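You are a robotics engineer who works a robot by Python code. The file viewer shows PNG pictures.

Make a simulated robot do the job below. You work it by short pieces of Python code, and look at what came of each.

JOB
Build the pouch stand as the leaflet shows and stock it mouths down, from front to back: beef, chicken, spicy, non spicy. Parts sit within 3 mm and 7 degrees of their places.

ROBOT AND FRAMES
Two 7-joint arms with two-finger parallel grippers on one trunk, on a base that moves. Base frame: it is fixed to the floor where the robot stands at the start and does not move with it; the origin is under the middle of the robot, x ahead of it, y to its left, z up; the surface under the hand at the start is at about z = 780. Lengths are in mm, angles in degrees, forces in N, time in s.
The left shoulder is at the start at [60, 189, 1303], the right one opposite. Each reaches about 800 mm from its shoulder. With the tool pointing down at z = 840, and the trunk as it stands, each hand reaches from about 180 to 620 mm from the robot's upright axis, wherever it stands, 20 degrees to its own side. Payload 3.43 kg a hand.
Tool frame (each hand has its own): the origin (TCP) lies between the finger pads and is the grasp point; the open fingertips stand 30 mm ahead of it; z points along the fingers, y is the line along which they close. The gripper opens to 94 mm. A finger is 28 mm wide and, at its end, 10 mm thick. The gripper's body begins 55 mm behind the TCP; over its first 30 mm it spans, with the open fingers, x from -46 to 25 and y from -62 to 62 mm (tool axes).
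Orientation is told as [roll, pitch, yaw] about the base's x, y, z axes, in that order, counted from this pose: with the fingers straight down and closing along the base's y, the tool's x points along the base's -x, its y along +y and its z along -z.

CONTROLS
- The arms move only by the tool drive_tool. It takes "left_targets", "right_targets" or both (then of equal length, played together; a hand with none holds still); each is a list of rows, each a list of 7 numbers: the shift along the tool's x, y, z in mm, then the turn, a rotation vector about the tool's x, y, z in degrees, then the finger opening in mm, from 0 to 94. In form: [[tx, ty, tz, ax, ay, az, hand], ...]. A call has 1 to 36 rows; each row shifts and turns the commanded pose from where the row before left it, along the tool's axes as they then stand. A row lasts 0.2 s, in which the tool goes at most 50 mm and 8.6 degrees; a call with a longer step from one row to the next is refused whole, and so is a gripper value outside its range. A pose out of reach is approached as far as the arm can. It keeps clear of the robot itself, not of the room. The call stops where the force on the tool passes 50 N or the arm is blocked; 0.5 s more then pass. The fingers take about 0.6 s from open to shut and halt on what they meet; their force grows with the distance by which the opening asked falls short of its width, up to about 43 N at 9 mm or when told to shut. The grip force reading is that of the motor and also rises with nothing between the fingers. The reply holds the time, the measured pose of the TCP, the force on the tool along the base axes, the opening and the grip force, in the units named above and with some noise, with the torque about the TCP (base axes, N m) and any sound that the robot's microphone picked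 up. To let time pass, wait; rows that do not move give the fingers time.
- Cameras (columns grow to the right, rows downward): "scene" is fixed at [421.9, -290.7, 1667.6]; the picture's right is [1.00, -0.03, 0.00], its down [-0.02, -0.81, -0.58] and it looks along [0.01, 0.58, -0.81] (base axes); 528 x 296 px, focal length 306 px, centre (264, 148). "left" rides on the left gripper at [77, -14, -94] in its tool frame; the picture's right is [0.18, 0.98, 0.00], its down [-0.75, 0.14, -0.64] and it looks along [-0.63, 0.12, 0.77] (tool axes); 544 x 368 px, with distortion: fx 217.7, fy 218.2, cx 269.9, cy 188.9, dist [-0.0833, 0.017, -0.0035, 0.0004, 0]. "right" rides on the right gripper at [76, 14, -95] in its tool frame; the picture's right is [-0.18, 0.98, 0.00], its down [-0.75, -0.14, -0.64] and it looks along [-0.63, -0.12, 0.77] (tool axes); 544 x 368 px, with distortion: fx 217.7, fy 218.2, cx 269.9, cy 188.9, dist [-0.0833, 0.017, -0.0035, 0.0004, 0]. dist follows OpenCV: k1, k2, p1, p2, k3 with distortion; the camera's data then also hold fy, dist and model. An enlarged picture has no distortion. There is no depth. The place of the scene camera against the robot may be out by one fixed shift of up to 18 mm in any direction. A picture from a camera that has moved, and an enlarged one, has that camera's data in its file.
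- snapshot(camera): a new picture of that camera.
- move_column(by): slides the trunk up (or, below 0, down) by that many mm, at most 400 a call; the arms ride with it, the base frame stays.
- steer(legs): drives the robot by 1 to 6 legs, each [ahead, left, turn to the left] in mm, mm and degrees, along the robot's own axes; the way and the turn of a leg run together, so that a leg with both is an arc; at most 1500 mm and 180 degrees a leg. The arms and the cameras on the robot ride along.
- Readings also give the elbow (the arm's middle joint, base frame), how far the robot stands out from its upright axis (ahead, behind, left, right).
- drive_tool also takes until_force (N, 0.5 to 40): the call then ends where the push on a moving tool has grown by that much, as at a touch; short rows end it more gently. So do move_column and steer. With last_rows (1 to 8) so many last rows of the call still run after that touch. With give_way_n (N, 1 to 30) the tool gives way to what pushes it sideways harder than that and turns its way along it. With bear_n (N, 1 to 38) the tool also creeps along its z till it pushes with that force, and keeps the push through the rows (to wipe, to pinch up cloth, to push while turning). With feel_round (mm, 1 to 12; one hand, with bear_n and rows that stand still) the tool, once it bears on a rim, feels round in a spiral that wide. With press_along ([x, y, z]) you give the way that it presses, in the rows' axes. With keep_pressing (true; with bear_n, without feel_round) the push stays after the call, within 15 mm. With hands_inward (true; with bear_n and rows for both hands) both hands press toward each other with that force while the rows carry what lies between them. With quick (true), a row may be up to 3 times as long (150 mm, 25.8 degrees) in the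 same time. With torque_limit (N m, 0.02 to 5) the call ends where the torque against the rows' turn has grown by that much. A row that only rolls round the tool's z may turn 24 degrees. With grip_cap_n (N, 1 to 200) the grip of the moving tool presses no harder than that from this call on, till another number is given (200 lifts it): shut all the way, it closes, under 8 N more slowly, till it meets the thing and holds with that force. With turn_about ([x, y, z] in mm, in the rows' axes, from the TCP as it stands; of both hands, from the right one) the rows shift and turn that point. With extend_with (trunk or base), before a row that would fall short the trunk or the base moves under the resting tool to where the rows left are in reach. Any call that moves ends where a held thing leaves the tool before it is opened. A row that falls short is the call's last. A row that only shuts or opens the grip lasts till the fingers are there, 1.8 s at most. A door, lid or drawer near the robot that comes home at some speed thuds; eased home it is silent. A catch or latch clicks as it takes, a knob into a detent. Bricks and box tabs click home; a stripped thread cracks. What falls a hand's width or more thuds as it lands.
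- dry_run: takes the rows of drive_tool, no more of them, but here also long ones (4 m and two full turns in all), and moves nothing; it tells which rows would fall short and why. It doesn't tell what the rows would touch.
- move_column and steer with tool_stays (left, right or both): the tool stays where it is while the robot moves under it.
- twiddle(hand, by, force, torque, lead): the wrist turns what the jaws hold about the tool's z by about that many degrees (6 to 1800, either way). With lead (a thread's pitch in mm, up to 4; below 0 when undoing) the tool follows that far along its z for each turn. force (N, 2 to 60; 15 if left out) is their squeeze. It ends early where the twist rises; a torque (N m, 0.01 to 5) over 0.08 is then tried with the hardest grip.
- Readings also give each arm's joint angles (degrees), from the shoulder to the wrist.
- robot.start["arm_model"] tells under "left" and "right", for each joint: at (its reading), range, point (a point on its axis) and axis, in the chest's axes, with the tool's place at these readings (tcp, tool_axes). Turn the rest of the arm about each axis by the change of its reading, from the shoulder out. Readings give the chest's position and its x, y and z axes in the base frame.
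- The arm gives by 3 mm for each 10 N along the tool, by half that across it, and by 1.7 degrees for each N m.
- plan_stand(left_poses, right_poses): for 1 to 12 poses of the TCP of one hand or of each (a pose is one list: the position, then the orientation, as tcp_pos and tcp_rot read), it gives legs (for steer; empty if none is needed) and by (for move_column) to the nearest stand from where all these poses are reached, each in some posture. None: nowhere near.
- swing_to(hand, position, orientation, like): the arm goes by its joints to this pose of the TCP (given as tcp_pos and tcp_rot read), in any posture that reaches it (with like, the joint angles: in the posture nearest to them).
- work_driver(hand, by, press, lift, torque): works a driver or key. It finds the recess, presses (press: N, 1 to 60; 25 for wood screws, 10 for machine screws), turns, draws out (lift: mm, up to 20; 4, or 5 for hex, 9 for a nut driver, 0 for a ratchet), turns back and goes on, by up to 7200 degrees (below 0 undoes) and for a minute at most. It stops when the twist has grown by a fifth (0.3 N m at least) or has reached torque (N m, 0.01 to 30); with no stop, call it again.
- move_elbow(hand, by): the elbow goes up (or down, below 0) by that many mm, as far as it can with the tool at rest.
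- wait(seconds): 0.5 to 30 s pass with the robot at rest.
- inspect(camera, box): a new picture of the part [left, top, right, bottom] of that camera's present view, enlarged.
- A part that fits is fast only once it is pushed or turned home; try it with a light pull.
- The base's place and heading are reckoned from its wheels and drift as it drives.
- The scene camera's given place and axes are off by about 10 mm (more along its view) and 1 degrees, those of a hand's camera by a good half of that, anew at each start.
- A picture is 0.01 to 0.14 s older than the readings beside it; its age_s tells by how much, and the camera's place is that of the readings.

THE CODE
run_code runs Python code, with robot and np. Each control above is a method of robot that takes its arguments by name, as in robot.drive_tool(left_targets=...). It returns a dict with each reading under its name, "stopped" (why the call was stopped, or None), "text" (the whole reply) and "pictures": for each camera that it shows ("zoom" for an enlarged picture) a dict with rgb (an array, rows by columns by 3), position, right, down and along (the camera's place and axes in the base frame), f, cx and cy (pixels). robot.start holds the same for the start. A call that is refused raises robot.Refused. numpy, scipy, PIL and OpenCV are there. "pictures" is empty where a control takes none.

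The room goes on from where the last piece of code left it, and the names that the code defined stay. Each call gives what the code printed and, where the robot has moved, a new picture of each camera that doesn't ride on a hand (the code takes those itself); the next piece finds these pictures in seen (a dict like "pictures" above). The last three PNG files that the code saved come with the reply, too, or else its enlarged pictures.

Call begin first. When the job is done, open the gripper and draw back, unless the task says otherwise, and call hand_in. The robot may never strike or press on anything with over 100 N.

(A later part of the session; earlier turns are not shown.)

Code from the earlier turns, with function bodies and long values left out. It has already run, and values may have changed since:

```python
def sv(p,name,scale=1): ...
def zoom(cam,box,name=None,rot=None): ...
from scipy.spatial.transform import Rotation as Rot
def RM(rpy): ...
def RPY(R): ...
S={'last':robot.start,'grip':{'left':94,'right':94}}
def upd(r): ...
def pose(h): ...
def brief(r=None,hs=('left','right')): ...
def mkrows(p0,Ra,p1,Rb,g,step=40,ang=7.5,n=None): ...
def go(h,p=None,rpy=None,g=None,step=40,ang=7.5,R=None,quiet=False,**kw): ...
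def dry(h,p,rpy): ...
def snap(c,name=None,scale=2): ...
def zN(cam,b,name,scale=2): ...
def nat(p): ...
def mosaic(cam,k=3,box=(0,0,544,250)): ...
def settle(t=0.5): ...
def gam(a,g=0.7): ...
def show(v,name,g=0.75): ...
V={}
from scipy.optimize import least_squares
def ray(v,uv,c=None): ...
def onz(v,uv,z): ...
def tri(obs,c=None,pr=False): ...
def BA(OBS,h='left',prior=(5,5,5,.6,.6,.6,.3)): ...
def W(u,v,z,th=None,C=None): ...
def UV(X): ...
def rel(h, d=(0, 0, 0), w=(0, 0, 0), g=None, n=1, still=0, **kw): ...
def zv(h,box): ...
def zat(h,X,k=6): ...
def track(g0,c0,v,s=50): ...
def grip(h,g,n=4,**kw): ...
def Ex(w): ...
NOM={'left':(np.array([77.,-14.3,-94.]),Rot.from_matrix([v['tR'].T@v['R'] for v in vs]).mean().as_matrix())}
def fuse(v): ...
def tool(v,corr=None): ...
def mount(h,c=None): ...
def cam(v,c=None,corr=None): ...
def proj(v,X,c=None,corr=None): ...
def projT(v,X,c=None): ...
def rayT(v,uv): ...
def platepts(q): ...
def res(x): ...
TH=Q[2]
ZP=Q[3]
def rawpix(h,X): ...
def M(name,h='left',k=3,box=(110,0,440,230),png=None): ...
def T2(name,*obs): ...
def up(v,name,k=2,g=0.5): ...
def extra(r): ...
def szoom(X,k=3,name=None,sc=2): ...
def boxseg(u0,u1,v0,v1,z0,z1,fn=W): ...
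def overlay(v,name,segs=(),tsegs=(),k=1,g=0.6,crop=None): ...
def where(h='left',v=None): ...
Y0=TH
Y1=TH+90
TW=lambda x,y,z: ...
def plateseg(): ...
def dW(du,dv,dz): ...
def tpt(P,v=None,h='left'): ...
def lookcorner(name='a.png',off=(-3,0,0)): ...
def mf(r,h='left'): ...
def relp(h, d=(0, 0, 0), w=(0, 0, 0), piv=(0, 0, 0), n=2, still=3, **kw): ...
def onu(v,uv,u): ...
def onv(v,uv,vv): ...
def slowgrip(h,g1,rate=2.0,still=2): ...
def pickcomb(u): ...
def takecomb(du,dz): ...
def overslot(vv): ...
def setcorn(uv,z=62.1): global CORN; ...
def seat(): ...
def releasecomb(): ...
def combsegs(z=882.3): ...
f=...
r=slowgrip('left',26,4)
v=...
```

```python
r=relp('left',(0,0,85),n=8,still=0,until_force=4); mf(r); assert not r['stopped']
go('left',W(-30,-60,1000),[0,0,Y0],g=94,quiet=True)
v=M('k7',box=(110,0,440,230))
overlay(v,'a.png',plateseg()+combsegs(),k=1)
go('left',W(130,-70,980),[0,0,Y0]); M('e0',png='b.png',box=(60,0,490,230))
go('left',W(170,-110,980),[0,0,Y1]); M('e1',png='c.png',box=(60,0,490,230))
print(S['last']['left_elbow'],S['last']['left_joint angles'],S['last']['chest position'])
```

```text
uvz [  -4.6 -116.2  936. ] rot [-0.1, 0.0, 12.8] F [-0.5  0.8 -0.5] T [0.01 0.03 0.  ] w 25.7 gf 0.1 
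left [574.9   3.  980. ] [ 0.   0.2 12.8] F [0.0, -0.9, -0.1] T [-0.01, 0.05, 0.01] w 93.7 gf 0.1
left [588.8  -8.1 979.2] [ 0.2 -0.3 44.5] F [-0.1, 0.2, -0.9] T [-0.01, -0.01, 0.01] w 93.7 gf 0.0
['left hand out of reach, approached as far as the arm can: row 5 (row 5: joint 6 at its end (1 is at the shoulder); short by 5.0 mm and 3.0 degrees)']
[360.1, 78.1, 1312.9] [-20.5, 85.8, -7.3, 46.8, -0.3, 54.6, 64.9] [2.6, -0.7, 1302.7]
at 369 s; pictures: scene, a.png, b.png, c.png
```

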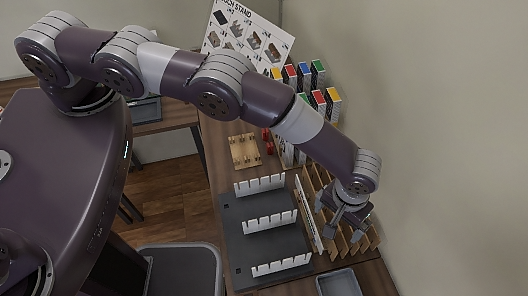

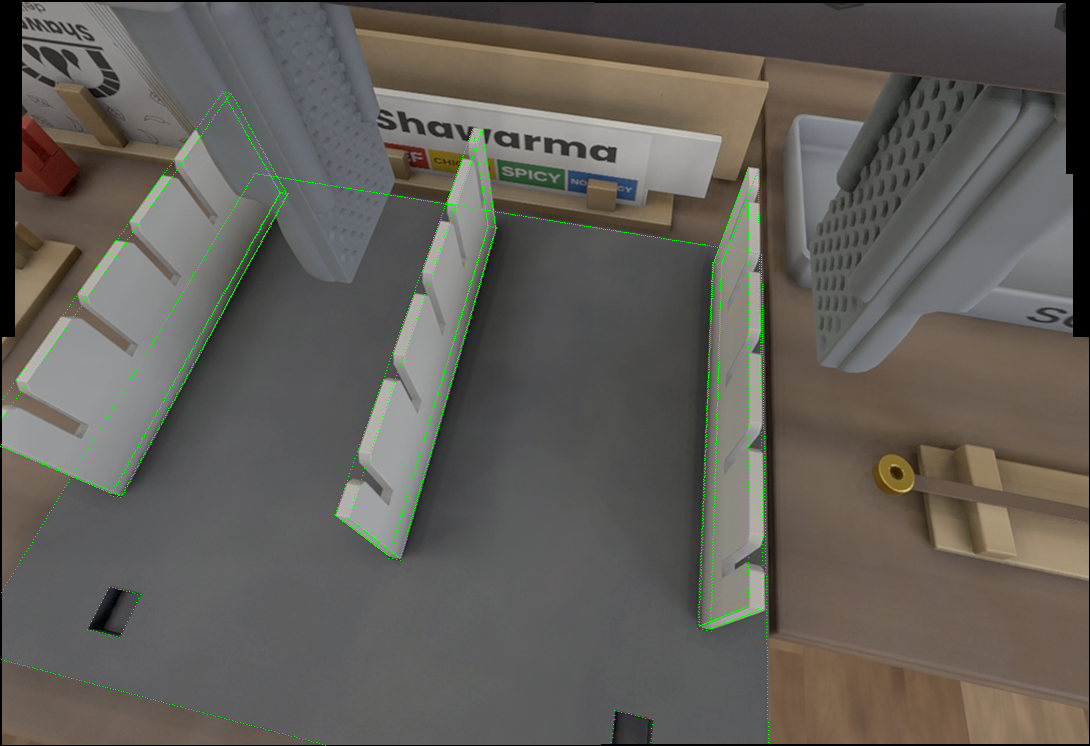

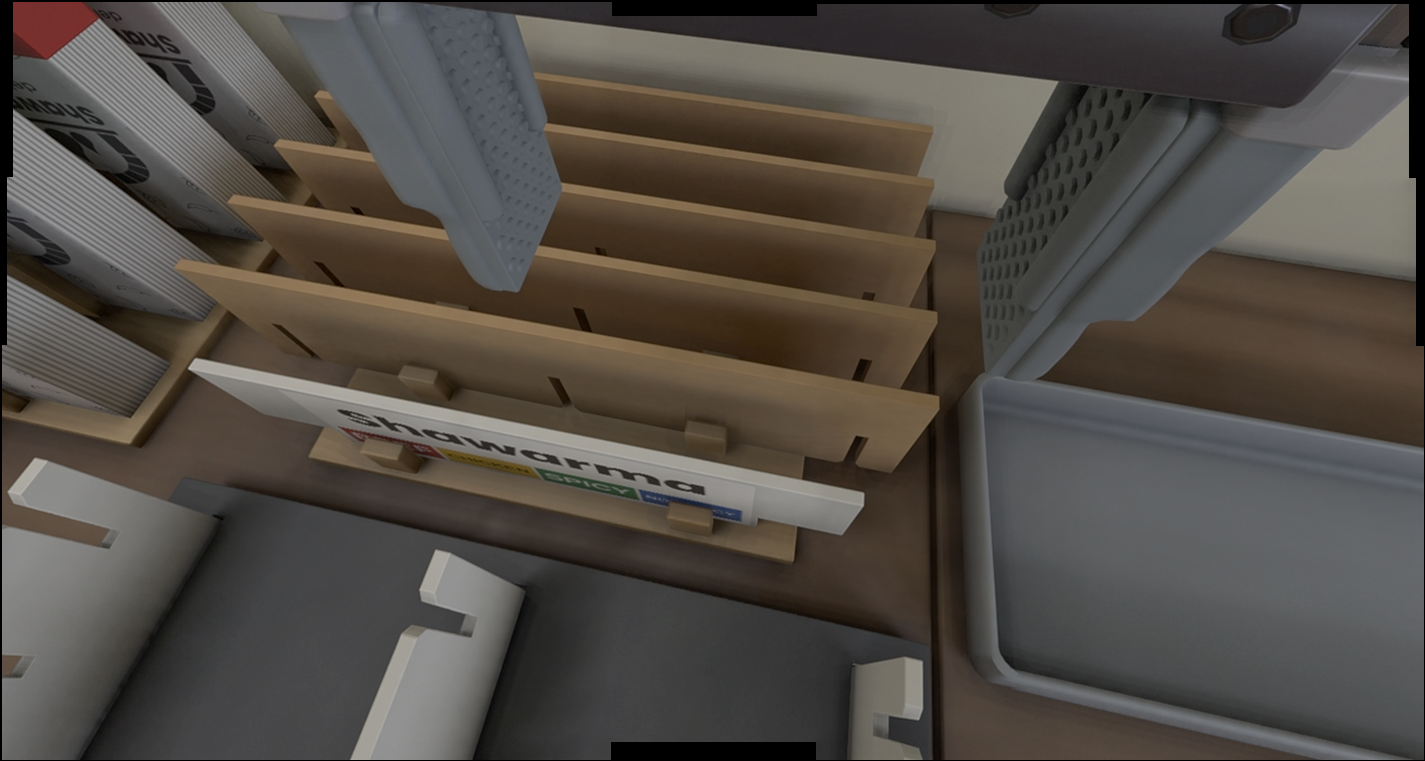

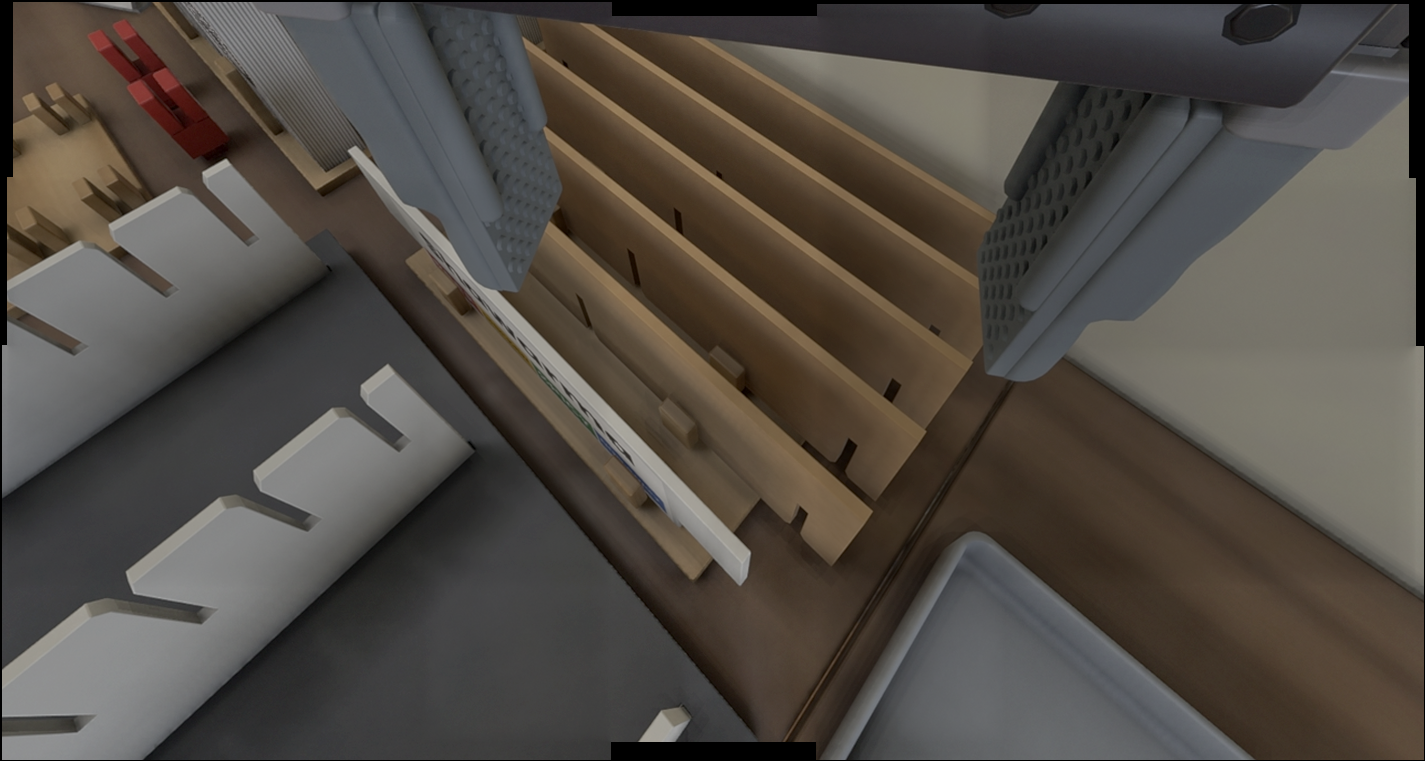

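```python
go('left',W(40,60,1030),[0,0,Y0+30])
T2('b1 R',('e0',(937,406)),('e1',(868,515)));T2('b2 R',('e0',(937,319)),('e1',(922,436)));T2('b3 R',('e0',(935,247)),('e1',(969,366)))
T2('b1 R bot',('e0',(892,472)),('e1',(833,566)));T2('b1 L',('e0',(176,267)),('d1',(821,155)));T2('b2 L',('e0',(228,203)),('d1',(885,161)));T2('b3 L',('e0',(275,146)),('d1',(947,167)))
T2('sign R',('e0',(864,504)),('e1',(741,558)));T2('sign L',('e0',(188,368)),('e1',(349,149)))
dry('right',[200,-330,900],[0,-30,40])
```

```text
left [ 457.6  109.7 1030.6] [-0.2  0.1 42.6] F [-0.4, -0.4, 0.1] T [0.0, -0.02, 0.0] w 93.7 gf 0.1
b1 R [599.  -52.9 863.9] UV [ 141.9 -129.3  863.9] res [[-0.7, -2.0], [-0.4, 2.4]]
b2 R [626.4 -46.7 866.5] UV [ 170.  -129.4  866.5] res [[-0.3, -0.8], [-0.2, 1.0]]
b3 R [655.  -40.1 865.6] UV [ 199.3 -129.4  865.6] res [[-0.3, -0.9], [-0.2, 1.1]]
b1 R bot [597.2 -53.8 789.1] UV [ 139.9 -129.8  789.1] res [[-0.0, -0.1], [-0.0, 0.1]]
b1 L [536.8 204.2 870.1] UV [138.8 135.2 870.1] res [[-1.4, -0.2], [0.2, 0.9]]
b2 L [564.9 214.8 866.1] UV [168.5 139.2 866.1] res [[-0.7, -0.2], [0.1, 0.5]]
b3 L [592.1 218.  869.1] UV [195.7 136.2 869.1] res [[-1.2, -0.3], [0.2, 0.9]]
sign R [564.1 -39.9 859.3] UV [ 110.7 -108.9  859.3] res [[-0.5, -1.4], [-0.4, 1.5]]
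sign L [513.8 182.9 854.3] UV [111.6 119.6 854.3] res [[-0.1, -1.3], [-0.3, 1.0]]
right hand would fall short: row 7 (row 7: joint 3, 7 at its end (1 is at the shoulder); short by 34.0 mm and 7.0 degrees; another posture of the arm reaches the last pose; with extend_with the robot looks for a place from which the rows are in reach)
at 370 s; pictures: scene
```

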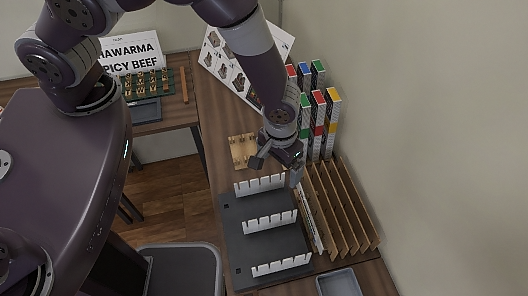

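```python
r=dry('right',[220,-400,960],[0,-15,30])
if 'every row' in r['text']:
    go('right',[220,-400,960],[0,-15,30])
    settle(); V['u0']=mosaic('right',2,(0,0,544,240)); show(V['u0'],'a.png',0.6)
```

```text
every row is in reach
right [ 220.6 -400.2  958.7] [ -0.1 -15.2  29.9] F [-0.2, 0.1, -0.4] T [-0.01, 0.01, 0.0] w 94.1 gf 0.0
at 372 s; pictures: scene, a.png
```

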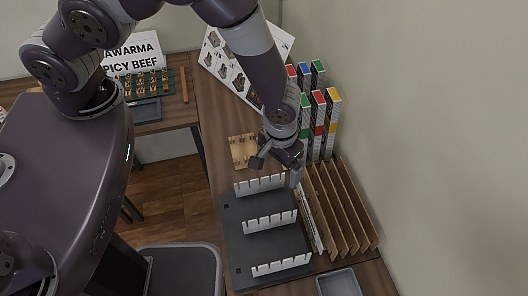

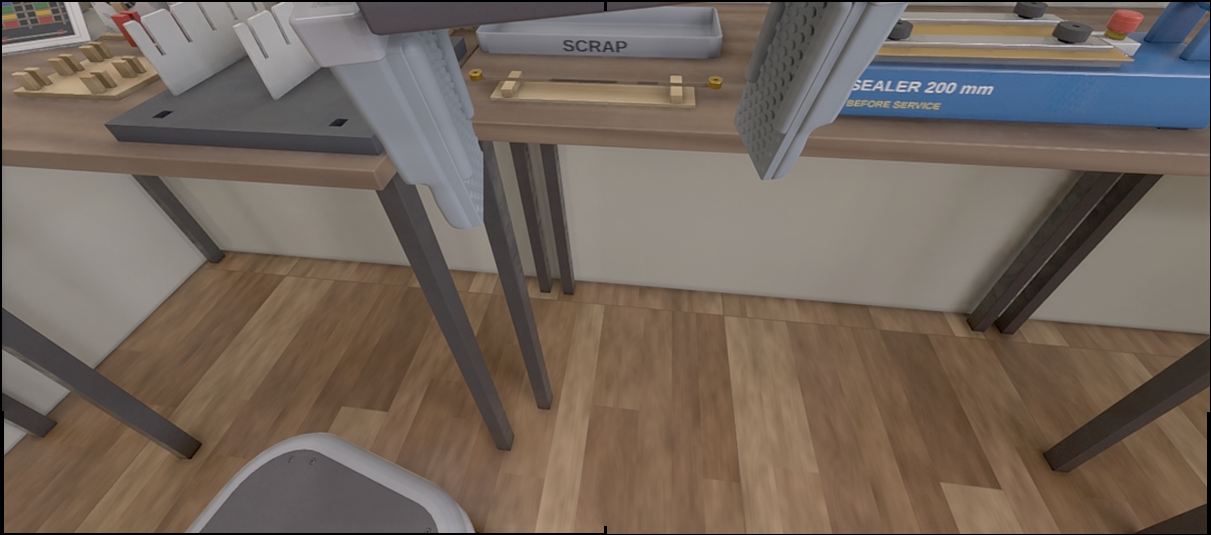

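```python
NOM['right']=(np.array([76.,14.3,-95.]),V['u0']['tR'].T@V['u0']['R'])
for uv in [(499,449),(510,450),(514,435),(538,408),(551,408),(180,458),(192,459),(202,444),(40,436),(56,425)]:
    X=onz(V['u0'],uv,0); print(uv,np.round(X),np.round(UV(X)))
for z in (150,200,250):
    print(z,[np.round(onz(V['u0'],uv,z)[:2]).tolist() for uv in [(190,528),(260,450),(322,434),(440,487),(475,525)]])
    print('  b1',[np.round(onz(V['b1'],uv,z)[:2]).tolist() for uv in [(660,438),(560,407),(512,425),(330,655),(320,720),(345,752),(510,840)]])
print(np.round(tri([('b1',(568,458)),('b4',(430,787))]),0), np.round(tri([('b1',(546,428)),('u0',(311,461))],pr=True),0))
def P6(u,v,z,rpy): return [float(x) for x in W(u,v,z)]+[float(x) for x in rpy]
Rt=Ex(Ex([0,0,TH])@np.array([0,-15,0]))@RM([0,0,Y1])
poses=[P6(141,-20,845,[0,0,Y1]),P6(228,-20,845,[0,0,Y1]),P6(228,-20,960,[0,0,Y1]),P6(252,-20,885,RPY(Rt)),P6(60,-25,860,[0,0,Y1]),P6(-60,-25,860,[0,0,Y1]),P6(-60,-25,960,[0,0,Y1])]
r=robot.plan_stand(left_poses=poses); print(r['text'])
```

```text
(499, 449) [355. -73.   0.] [-101.  -95.    0.]
(510, 450) [360. -95.   0.] [-100. -117.    0.]
(514, 435) [386. -90.   0.] [ -74. -118.    0.]
(538, 408) [ 446. -114.    0.] [ -21. -155.    0.]
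(551, 408) [ 455. -140.    0.] [ -18. -182.    0.]
(180, 458) [132. 538.   0.] [-181.  551.    0.]
(192, 459) [139. 512.   0.] [-180.  524.    0.]
(202, 444) [163. 520.   0.] [-155.  527.    0.]
(40, 436) [ 59. 874.   0.] [-178.  895.    0.]
(56, 425) [ 82. 868.   0.] [-156.  884.    0.]
150 [[76.0, 279.0], [185.0, 272.0], [239.0, 187.0], [245.0, -62.0], [224.0, -143.0]]
  b1 [[-48.0, 217.0], [-221.0, 203.0], [-269.0, 154.0], [-266.0, -158.0], [-221.0, -209.0], [-168.0, -220.0], [60.0, -212.0]]
200 [[79.0, 239.0], [182.0, 232.0], [233.0, 152.0], [239.0, -83.0], [219.0, -160.0]]
  b1 [[-23.0, 205.0], [-187.0, 192.0], [-232.0, 146.0], [-230.0, -150.0], [-187.0, -198.0], [-137.0, -209.0], [80.0, -201.0]]
250 [[81.0, 198.0], [179.0, 191.0], [227.0, 117.0], [232.0, -105.0], [213.0, -176.0]]
  b1 [[3.0, 193.0], [-152.0, 181.0], [-196.0, 137.0], [-193.0, -143.0], [-152.0, -188.0], [-105.0, -198.0], [99.0, -191.0]]
[124.5  14.8 533. ] [[10.4, 128.4], [-123.6, 10.8]]
[-98. 128. 241.] [124.  15. 533.]
legs: [[75.0, 0.0, 0.0], [0.0, 0.0, -30.0]]
by: -100.0
at 372 s; pictures: scene
```

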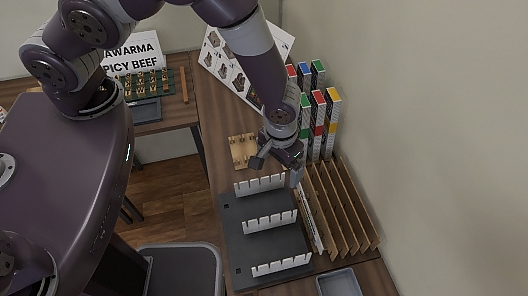

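```python
AM=robot.start['arm_model']['left']
AT=np.array(AM['at']);RG=np.array(AM['range']);AP=np.array(AM['point']);AX=np.array(AM['axis']);AX/=np.linalg.norm(AX,axis=1)[:,None]
def fk(q):
    R=np.eye(3);t=np.zeros(3);J=[]
    for i in range(7):
        J.append(R@AP[i]+t)
        Ri=Ex(AX[i]*(q[i]-AT[i])); t=t+R@(AP[i]-Ri@AP[i]); R=R@Ri
    return R@np.array(AM['tcp'])+t,R@np.array(AM['tool_axes']).T,J
def ik(p,R,stand,q0=None):
    x,y,hd,cz=stand; Rb=Ex([0,0,hd]); pl=Rb.T@(np.array(p)-[x,y,cz]); Rl=Rb.T@R
    mid=RG.mean(1); 
    def f(q):
        a,b,_=fk(q); mg=np.minimum(q-RG[:,0],RG[:,1]-q)
        return np.r_[a-pl,4*Rot.from_matrix(Rl.T@b).as_rotvec(degrees=True),0.05*np.maximum(0,20-mg),0.01*q[4]]
    yaw=RPY(Rl)[2]; q=np.array([0,60,10,80,0,25,np.clip(yaw,-170,170)]) if q0 is None else q0
    s=least_squares(f,q,bounds=(RG[:,0],RG[:,1]),max_nfev=40)
    mg=np.minimum(s.x-RG[:,0],RG[:,1]-s.x)
    return np.linalg.norm(s.fun[:6]),mg.min(),s.x
L=S['last']; a,b,J=fk(np.array(L['left_joint angles'])); print(a+L['chest position'],L['left_tcp_pos'])
PB=[(W(141,-20,845),RM([0,0,Y1])),(W(228,-20,845),RM([0,0,Y1])),(W(228,-20,950),RM([0,0,Y1])),(W(252,-20,885),Rt),(W(60,-25,860),RM([0,0,Y1])),(W(-60,-25,950),RM([0,0,Y1])),(W(67,321,830),RM([0,0,Y0])),(W(-109,94,835),RM([0,0,Y0])),(W(-109,-94,835),RM([0,0,Y0])),(W(-109,0,850),RM([0,0,Y1]))]
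PP=[(W(245,368,1020),RM([0,-15,Y0])),(W(245,368,1130),RM([0,-15,Y0])),(W(245,242,1130),RM([0,-15,Y0])),(W(45,58,1130),RM([0,0,Y0])),(W(45,-58,1130),RM([0,0,Y0])),(W(-45,58,1130),RM([0,0,Y0])),(W(-45,-58,1030),RM([0,0,Y0]))]
for st in [(75,0,-30,1203),(75,0,-30,1303),(70,0,-20,1250),(70,0,-20,1303),(70,0,-10,1250)]:
    print(st,[(round(e),round(m)) for e,m,_ in (ik(p,R,st) for p,R in PB)])
for st in [(75,0,-30,1303),(75,0,-30,1400),(70,0,-20,1400)]:
    print(st,[(round(e),round(m)) for e,m,_ in (ik(p,R,st) for p,R in PP)])
print('chair',np.round(onz(V['b2'],(1632,240),450)),np.round(onz(V['b2'],(1485,345),0)),np.round(onz(V['b2'],(1605,580),0)),np.round(onz(V['b2'],(1780,455),450)))
```

```text
[ 456.54216248  107.84796445 1032.64681435] [456.9, 108.6, 1030.0]
(75, 0, -30, 1203) [(0, 45), (0, 31), (0, 22), (0, 36), (0, 36), (0, 20), (0, 50), (0, 23), (0, 34), (0, 21)]
(75, 0, -30, 1303) [(0, 49), (0, 34), (0, 31), (0, 37), (0, 47), (0, 30), (0, 50), (0, 35), (0, 45), (0, 21)]
(70, 0, -20, 1250) [(0, 42), (0, 26), (0, 21), (0, 37), (0, 48), (0, 28), (0, 53), (0, 28), (0, 42), (0, 23)]
(70, 0, -20, 1303) [(0, 43), (0, 26), (0, 24), (0, 35), (0, 41), (0, 30), (0, 57), (0, 35), (0, 54), (0, 23)]
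(70, 0, -10, 1250) [(0, 36), (0, 19), (0, 15), (0, 35), (0, 46), (0, 32), (0, 47), (0, 32), (0, 49), (0, 25)]
(75, 0, -30, 1303) [(0, 36), (0, 24), (0, 29), (0, 20), (0, 28), (0, 4), (0, 31)]
(75, 0, -30, 1400) [(0, 19), (0, 34), (0, 42), (0, 20), (0, 36), (0, 20), (0, 39)]
(70, 0, -20, 1400) [(0, 19), (0, 34), (0, 42), (0, 32), (0, 40), (0, 20), (0, 39)]
chair [-238. -760.  450.] [-347. -918.    0.] [-470. -532.    0.] [-308. -486.  450.]
at 372 s; pictures: none, as the robot has not moved
```

```python
go('right',[230,-380,1120],[0,0,0])
r=upd(robot.steer(legs=[[0,0,-20],[64,23,0]],until_force=10)); print(r['text'])
```

```text
right [ 229.1 -377.6 1120.3] [0.1 0.4 0.2] F [-0.1, 1.3, -0.5] T [-0.04, -0.04, -0.02] w 94.1 gf 0.0
t: 379.4
left_tcp_pos: [532.8, -54.5, 1032.3]
left_tcp_rot: [0.0, 0.1, 22.5]
left_ft_force: [0.3, -0.4, 0.1]
left_torque: [0.02, -0.03, 0.02]
left_gripper_width: 93.7
left_gripper_force: 0.1
left_joint angles: [-11.2, 51.7, -4.0, 109.5, 0.4, 22.7, 53.5]
left_elbow: [415.0, 19.7, 1472.6]
right_tcp_pos: [152.5, -433.0, 1120.6]
right_tcp_rot: [0.1, 0.2, -20.0]
right_ft_force: [-0.2, -0.1, 0.0]
right_torque: [0.02, -0.03, -0.01]
right_gripper_width: 94.1
right_gripper_force: 0.0
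right_joint angles: [48.2, 20.2, 1.1, 142.9, -0.5, 16.0, -47.9]
right_elbow: [113.9, -330.7, 1580.5]
trunk travel left (down, up): [-865.0, 125.0]
robot x, y, heading: [67.0, -0.1, -20.2]
stands out: [509.0, 258.0, 265.0, 440.0]
chest position: [67.6, -1.2, 1292.3]
chest axes: [[0.9388, -0.3445, -0.0008], [0.3445, 0.9388, 0.0011], [0.0004, -0.0013, 1.0]]
stops so far: 1, the hardest at 74 N
at 379 s; pictures: scene
```

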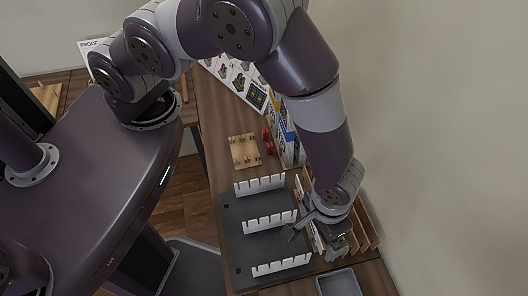

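```python
go('left',W(-50,0,1000),[0,0,Y0]); v=M('r0',box=(90,0,460,230)); overlay(v,'a.png',plateseg()+combsegs())
go('left',W(-20,-70,990),[0,0,Y1]); v=M('r1',box=(90,0,460,230)); overlay(v,'b.png',plateseg()+combsegs())
print(S['last']['left_joint angles'])
```

```text
left [382.5  30.4 999.1] [-0.4 -0.2 12.9] F [0.8, 0.1, -0.3] T [0.01, 0.05, 0.0] w 93.7 gf 0.1
left [429.2 -30.9 988.9] [  0.1  -0.2 103.1] F [-0.6, 0.6, -0.7] T [0.01, -0.04, 0.0] w 93.7 gf 0.1
[-17.8, 46.8, 10.8, 122.3, 18.6, 0.1, 122.4]
at 385 s; pictures: scene, a.png, b.png
```

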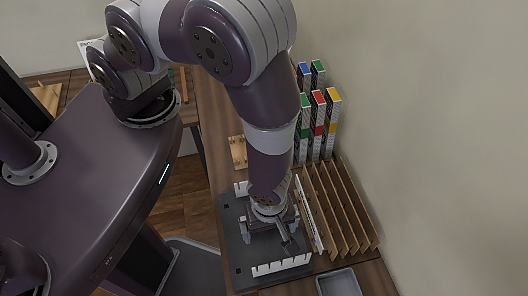

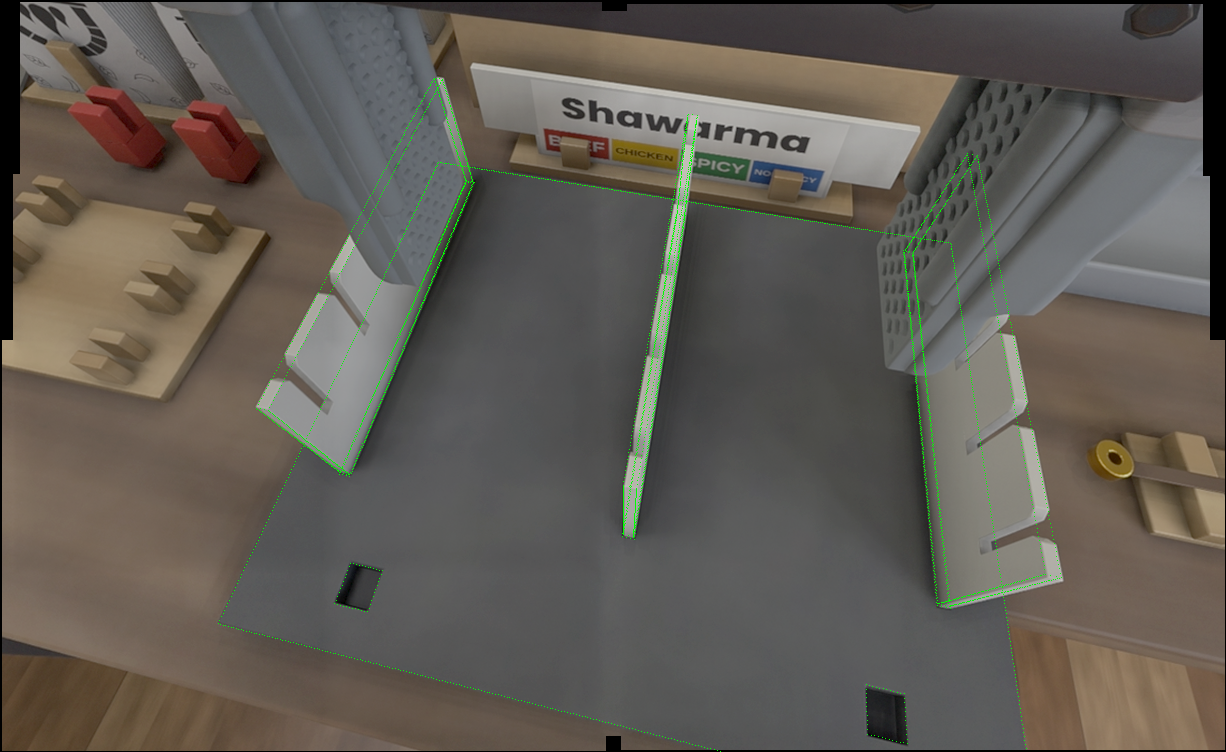

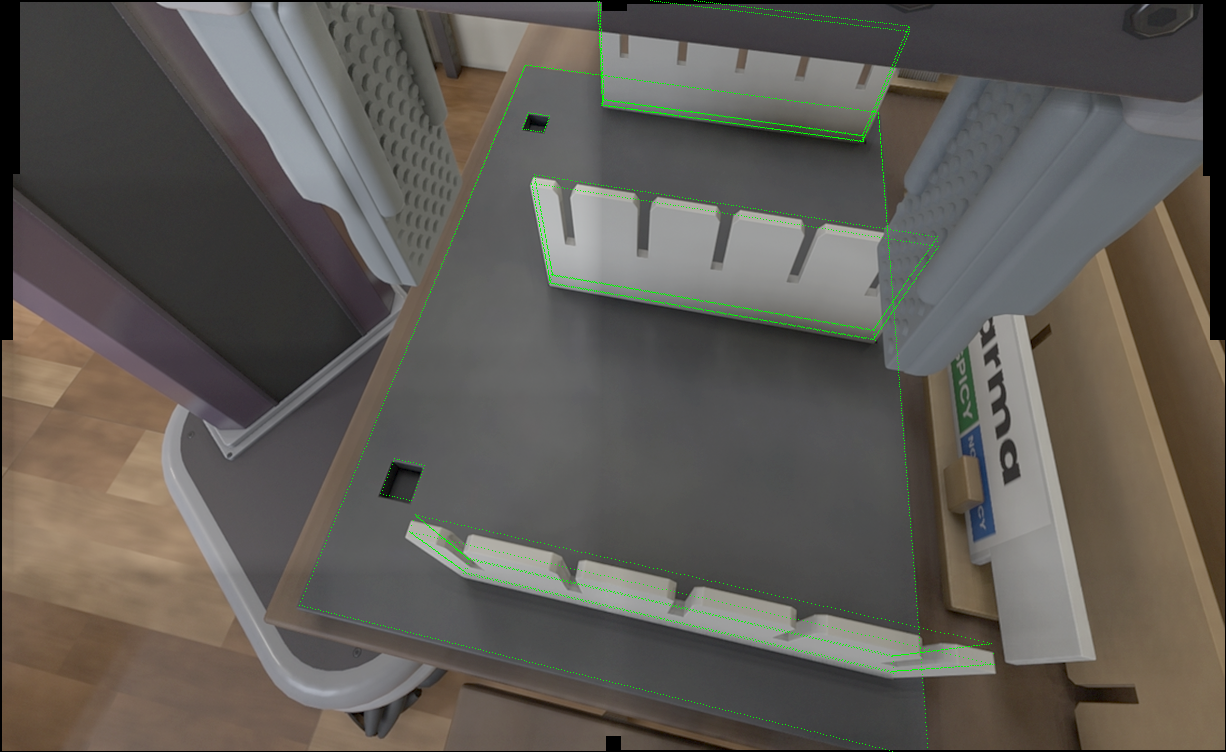

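```python
print([np.round(UV(onv(V['r1'],uv,-2.5)),1).tolist() for uv in [(570,245),(642,257),(717,269),(793,282),(871,295)]])
go('left',W(142,-55,990),[0,0,Y1],g=16)
go('left',W(142,-55,905),[0,0,Y1],until_force=5)
v=M('t',box=(150,0,400,200)); print(where(v=v))
def boardseg(u,v0=5,z0=788.5):
    return boxseg(u-2,u+2,v0-133.5,v0+133.5,z0,z0+78)
overlay(v,'a.png',boardseg(142)+boardseg(171)+boardseg(200),k=1.4)
```

```text
[[-62.1, -2.5, 841.5], [-31.1, -2.5, 841.5], [0.4, -2.5, 841.9], [31.5, -2.5, 841.6], [62.5, -2.5, 841.6]]
left [581.6  18.  990.6] [  0.1  -0.2 103. ] F [-0.3, -0.5, 1.1] T [0.03, 0.02, 0.02] w 16.0 gf 0.2
left [581.4  21.3 903.9] [  0.1  -0.1 102.5] F [-0.4, -0.7, 0.8] T [0.04, -0.04, -0.01] w 16.0 gf 0.1
(array([141.9, -54.2, 903.8]), array([  0.07,  -0.12, 102.44]))
at 391 s; pictures: scene, a.png
```

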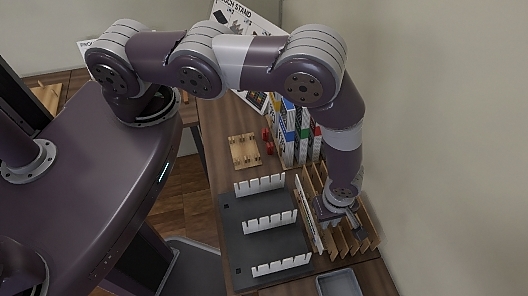

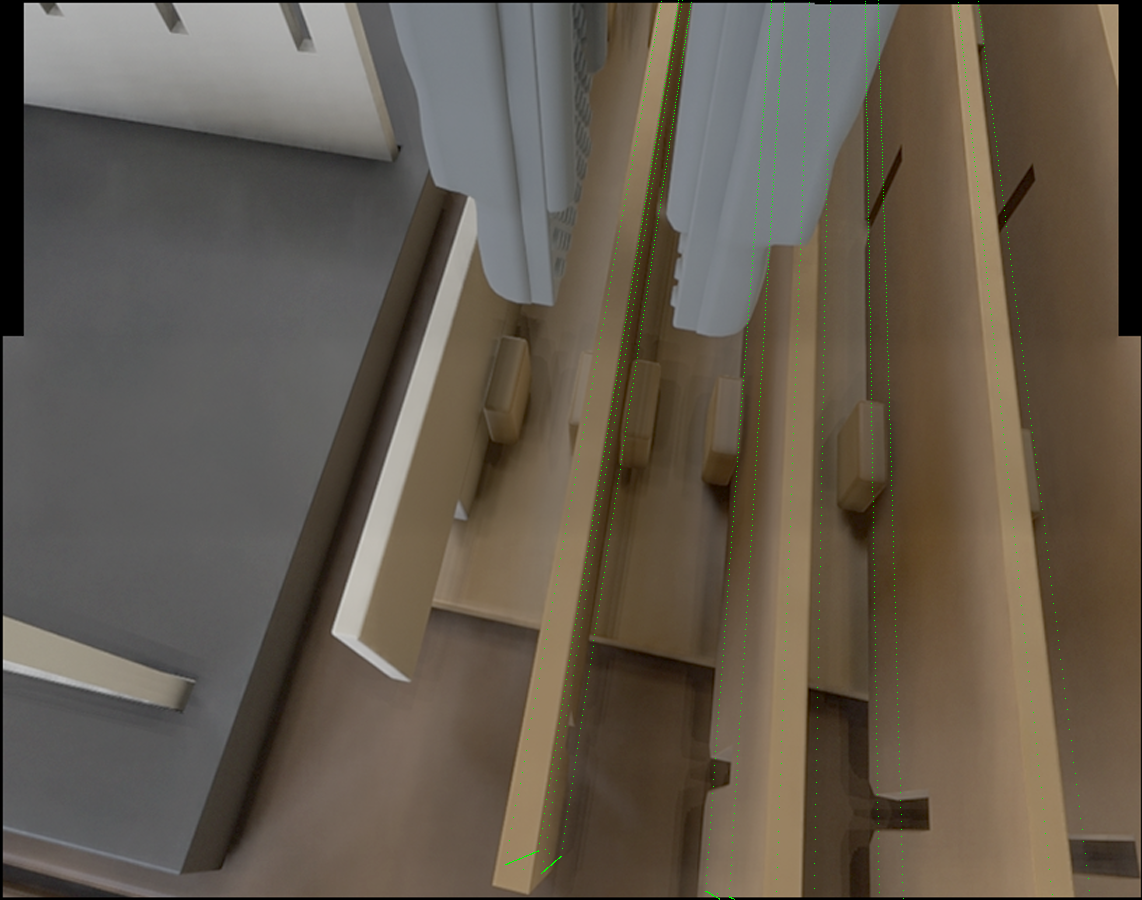

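```python
v=V['t']; E=[UV(onz(v,np.array(uv)/1.4,866.4)) for uv in [(493,885),(528,893),(655,5),(674,5),(770,880),(802,880),(1041,880),(1074,880)]]; print(np.round(E,1))
hp=UV(tool(v)[0]); ub=np.mean([e[0] for e in E[:4]]); ve=E[0][1]
print(ub,ve,hp)
r=relp('left',(ub-hp[0],ve+68.5-hp[1],0),(0,0,0.3),n=2,still=0)
r=relp('left',(0,0,842-hp[2]),n=12,still=1,until_force=4); mf(r); assert not r['stopped']
r=grip('left',0,5); mf(r)
r=rel('left',(0,0,25),n=8,until_force=8); mf(r); assert not r['stopped']
r=rel('left',(0,0,95),n=5,still=2); mf(r)
v=M('h',box=(200,0,350,200),k=4); print(where(v=v))
overlay(v,'a.png',tsegs=boxseg(68.5-267,68.5,-2,2,-24.4,53.6,TW),k=1)
```

```text
[[ 139.1 -130.3  866.4]
 [ 142.9 -130.3  866.4]
 [ 138.8    0.9  866.4]
 [ 142.5    1.6  866.4]
 [ 168.3 -124.7  866.4]
 [ 171.7 -124.1  866.4]
 [ 197.  -119.5  866.4]
 [ 200.5 -118.9  866.4]]
140.8398208385326 -130.30898412773846 [141.94941389 -54.24971698 903.8407895 ]
uvz [142.1 -62.7 842.2] rot [0.2, -0.2, 103.0] F [ 0.2  0.1 -0.3] T [ 0.02 -0.    0.01] w 16.0 gf 0.1 
uvz [142.4 -62.  842.5] rot [0.2, 0.2, 102.9] F [ 0.4 -0.2  0.2] T [ 0.05 -0.01 -0.05] w 7.3 gf 43.3 
uvz [143.  -61.8 866.9] rot [0.2, 0.3, 103.0] F [-0.  -0.2 -1.1] T [-0.05 -0.02 -0.03] w 7.3 gf 43.2 
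uvz [141.2 -63.5 961.8] rot [0.0, 0.0, 103.0] F [-0.4  0.2 -0.1] T [-0.01 -0.01  0.  ] w 7.3 gf 43.3 
(array([141.2, -63.3, 961.9]), array([  0.01,  -0.01, 103.  ]))
at 401 s; pictures: scene, a.png
```

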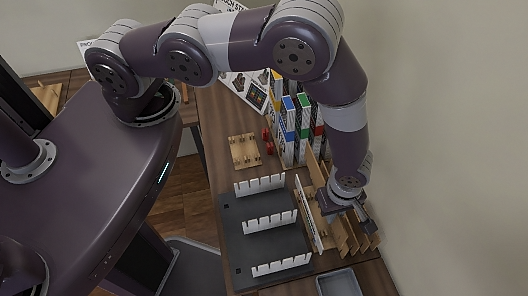

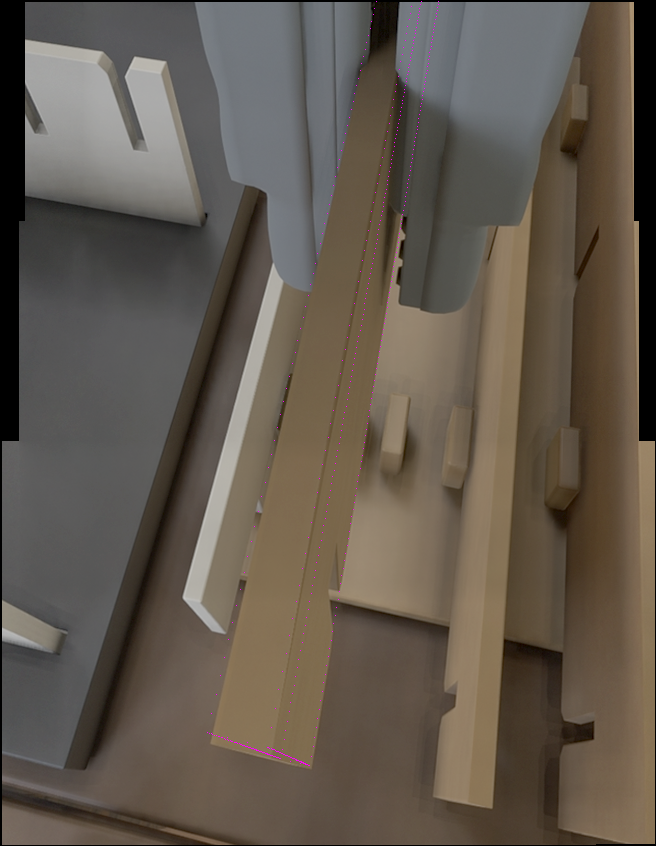

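```python
def Tz(v,uv,z):
    t,d=rayT(v,uv); return t+d*(z-t[2])/d[2]
for uv,z in [((211,744),-24),((272,757),-24),((311,768),53.8),((333,630),53.8),((343,568),53.8)]: print(np.round(Tz(V['h'],uv,z),2))
NOTCH=np.array([Tz(V['h'],(311,768),53.8)[0]-16.6,0,53.8]); print(NOTCH)
def goP(piv,uvz,rpy,h='left',**kw):
    R=RM(rpy); return go(h,W(*uvz)-R@np.array(piv),R=R,**kw)
def fix(piv,uvz,rpy,h='left',n=4,**kw):
    # correct with fused readings
    settle(); v=zat(h,tpt(piv,h=h),6); p,R=tool(v); c=p+R@np.array(piv); Rb=RM(rpy)
    w=Rot.from_matrix(Rb@R.T).as_rotvec(degrees=True); Rz=Ex([0,0,-TH])
    return relp(h,Rz@(W(*uvz)-c),Rz@w,piv,n=n,**kw)
goP(NOTCH,(62.2,-117,908),[0,-1.2,Y1-0.2])
r=fix(NOTCH,(62.2,-117,886),[0,-1.2,Y1-0.2],n=8,until_force=3); mf(r)
v=M('t',box=(150,0,400,200)); print(where(v=v),np.round(UV(tpt(NOTCH,v)),1))
overlay(v,'a.png',combsegs(),k=1.4)
```

```text
[ 69.02   1.64 -24.  ]
[ 68.92  -2.36 -24.  ]
[68.69 -2.17 53.8 ]
[53.21 -2.01 53.8 ]
[45.36 -1.95 53.8 ]
[52.08667959  0.         53.8       ]
left [507.6  -8.6 962.7] [  0.   -1.  102.4] F [0.1, -0.2, -0.8] T [-0.06, 0.01, 0.02] w 7.3 gf 43.3
uvz [ 62.5 -65.7 940.4] rot [0.0, -1.5, 103.1] F [-0.3  0.  -0.5] T [ 0.    0.   -0.02] w 7.3 gf 42.8 
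(array([ 62.8, -65.5, 940.6]), array([ -0.04,  -1.47, 103.06])) [  63.  -116.2  885.5]
at 406 s; pictures: scene, a.png
```

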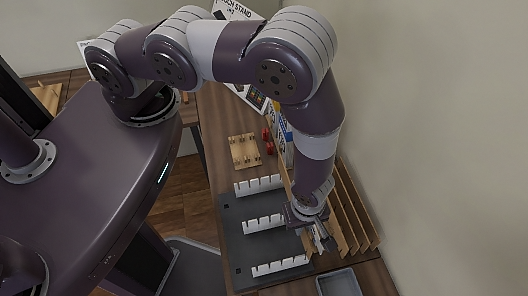

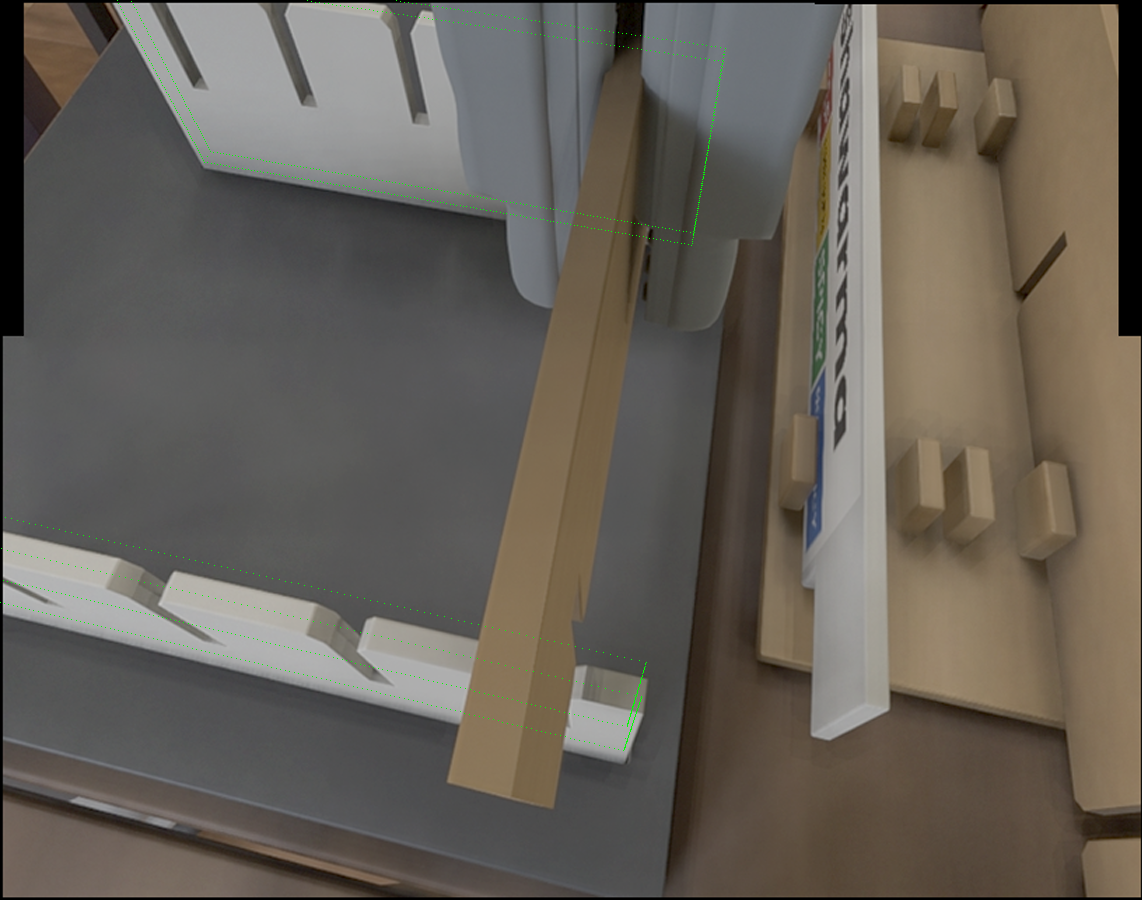

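```python
NOTCH=np.array([49.3,0,53.8]); v=V['t']
def Z(uv,z,k=1.4,v=None): return np.round(UV(onz(v or V['t'],np.array(uv)/k,z)),1)
print('top end',Z((647,680),882.3),Z((643,714),882.3),'base end',Z((625,763),ZP))
print('tooth',Z((172,573),882.3),Z((316,604),882.3),Z((160,603),880),Z((306,634),882.3), 'base',Z((200,657),ZP),Z((450,718),ZP))
print('mid comb base',Z((205,168),ZP),Z((500,218),ZP), 'top',Z((293,5),882.3),Z((383,16),882.3))
print('mid notch floors',[np.round(UV(onv(v,np.array(uv)/1.4,-2.5)),1).tolist() for uv in [(201,88),(308,106),(420,124)]])
print('board notch',np.round(UV(tpt(NOTCH,v)),1),'mid',np.round(UV(tpt(NOTCH-[117,0,0],v)),1),'far',np.round(UV(tpt(NOTCH-[234,0,0],v)),1))
```

```text
top end [  74.9 -117.   882.3] [  75.  -120.9  882.3] base end [  75.1 -120.9  802.4]
tooth [   4.4 -117.2  882.3] [  26.6 -116.9  882.3] [   3.5 -120.8  880. ] [  26.7 -120.7  882.3] base [ -16.8 -120.2  802.4] [  38.5 -120.4  802.4]
mid comb base [-73.5  -3.9 802.4] [ 18.6  -3.8 802.4] top [-25.   -3.9 882.3] [ -3.4  -3.2 882.3]
mid notch floors [[-62.3, -2.5, 841.5], [-31.8, -2.5, 841.1], [-0.6, -2.5, 841.1]]
board notch [  63.  -113.4  885.6] mid [ 62.7   3.5 888.6] far [ 62.4 120.5 891.6]
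at 406 s; pictures: none, as the robot has not moved
```

```python
r=relp('left',(-0.6,-5.2,0),n=2); mf(r)
for i in range(7):
    r=relp('left',(0,0,-2.5),n=1); f,t=mf(r)
    if f[2]>1.0: break
v=M('t',box=(150,0,400,200)); print(where(v=v),np.round(UV(tpt(NOTCH,v)),1))
overlay(v,'a.png',combsegs(),k=1.4)
szoom(W(62,90,880),4,'b.png');
```

```text
uvz [ 63.5 -71.6 940.6] rot [0.0, -1.5, 103.1] F [-0.4 -0.  -0.3] T [-0.02 -0.02  0.  ] w 7.3 gf 43.0 
uvz [ 61.3 -72.1 936.8] rot [0.0, -1.5, 103.1] F [ 0.2 -0.3 -0.4] T [-0.04  0.01  0.02] w 7.3 gf 43.0 
uvz [ 63.  -72.1 935.9] rot [0.0, -1.5, 103.1] F [ 0.1 -0.6 -1. ] T [-0.02 -0.01  0.  ] w 7.3 gf 42.7 
uvz [ 61.9 -71.5 932.7] rot [0.0, -1.5, 103.1] F [ 0.  -0.4 -0.6] T [-0.02  0.04  0.01] w 7.3 gf 43.2 
uvz [ 61.9 -71.5 929.4] rot [0.0, -1.5, 103.1] F [-0.1 -0.1 -0.8] T [-0.06  0.02 -0.01] w 7.3 gf 43.0 
uvz [ 62.  -71.2 927.6] rot [0.0, -1.5, 103.1] F [ 0.2  0.2 -0.4] T [-0.06  0.02  0.01] w 7.3 gf 43.0 
uvz [ 62.7 -72.3 923.9] rot [0.0, -1.5, 102.9] F [ 0.4 -0.2 -0.4] T [ 0.   -0.03 -0.1 ] w 7.3 gf 42.6 
uvz [ 62.  -71.6 920.7] rot [0.0, -1.4, 103.0] F [-0.1  0.1 -0.5] T [-0.01  0.   -0.11] w 7.3 gf 43.1 
(array([ 62.7, -72.2, 922. ]), array([ -0.03,  -1.38, 102.96])) [  62.8 -120.2  867.1]
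at 414 s; pictures: scene, a.png, b.png
```

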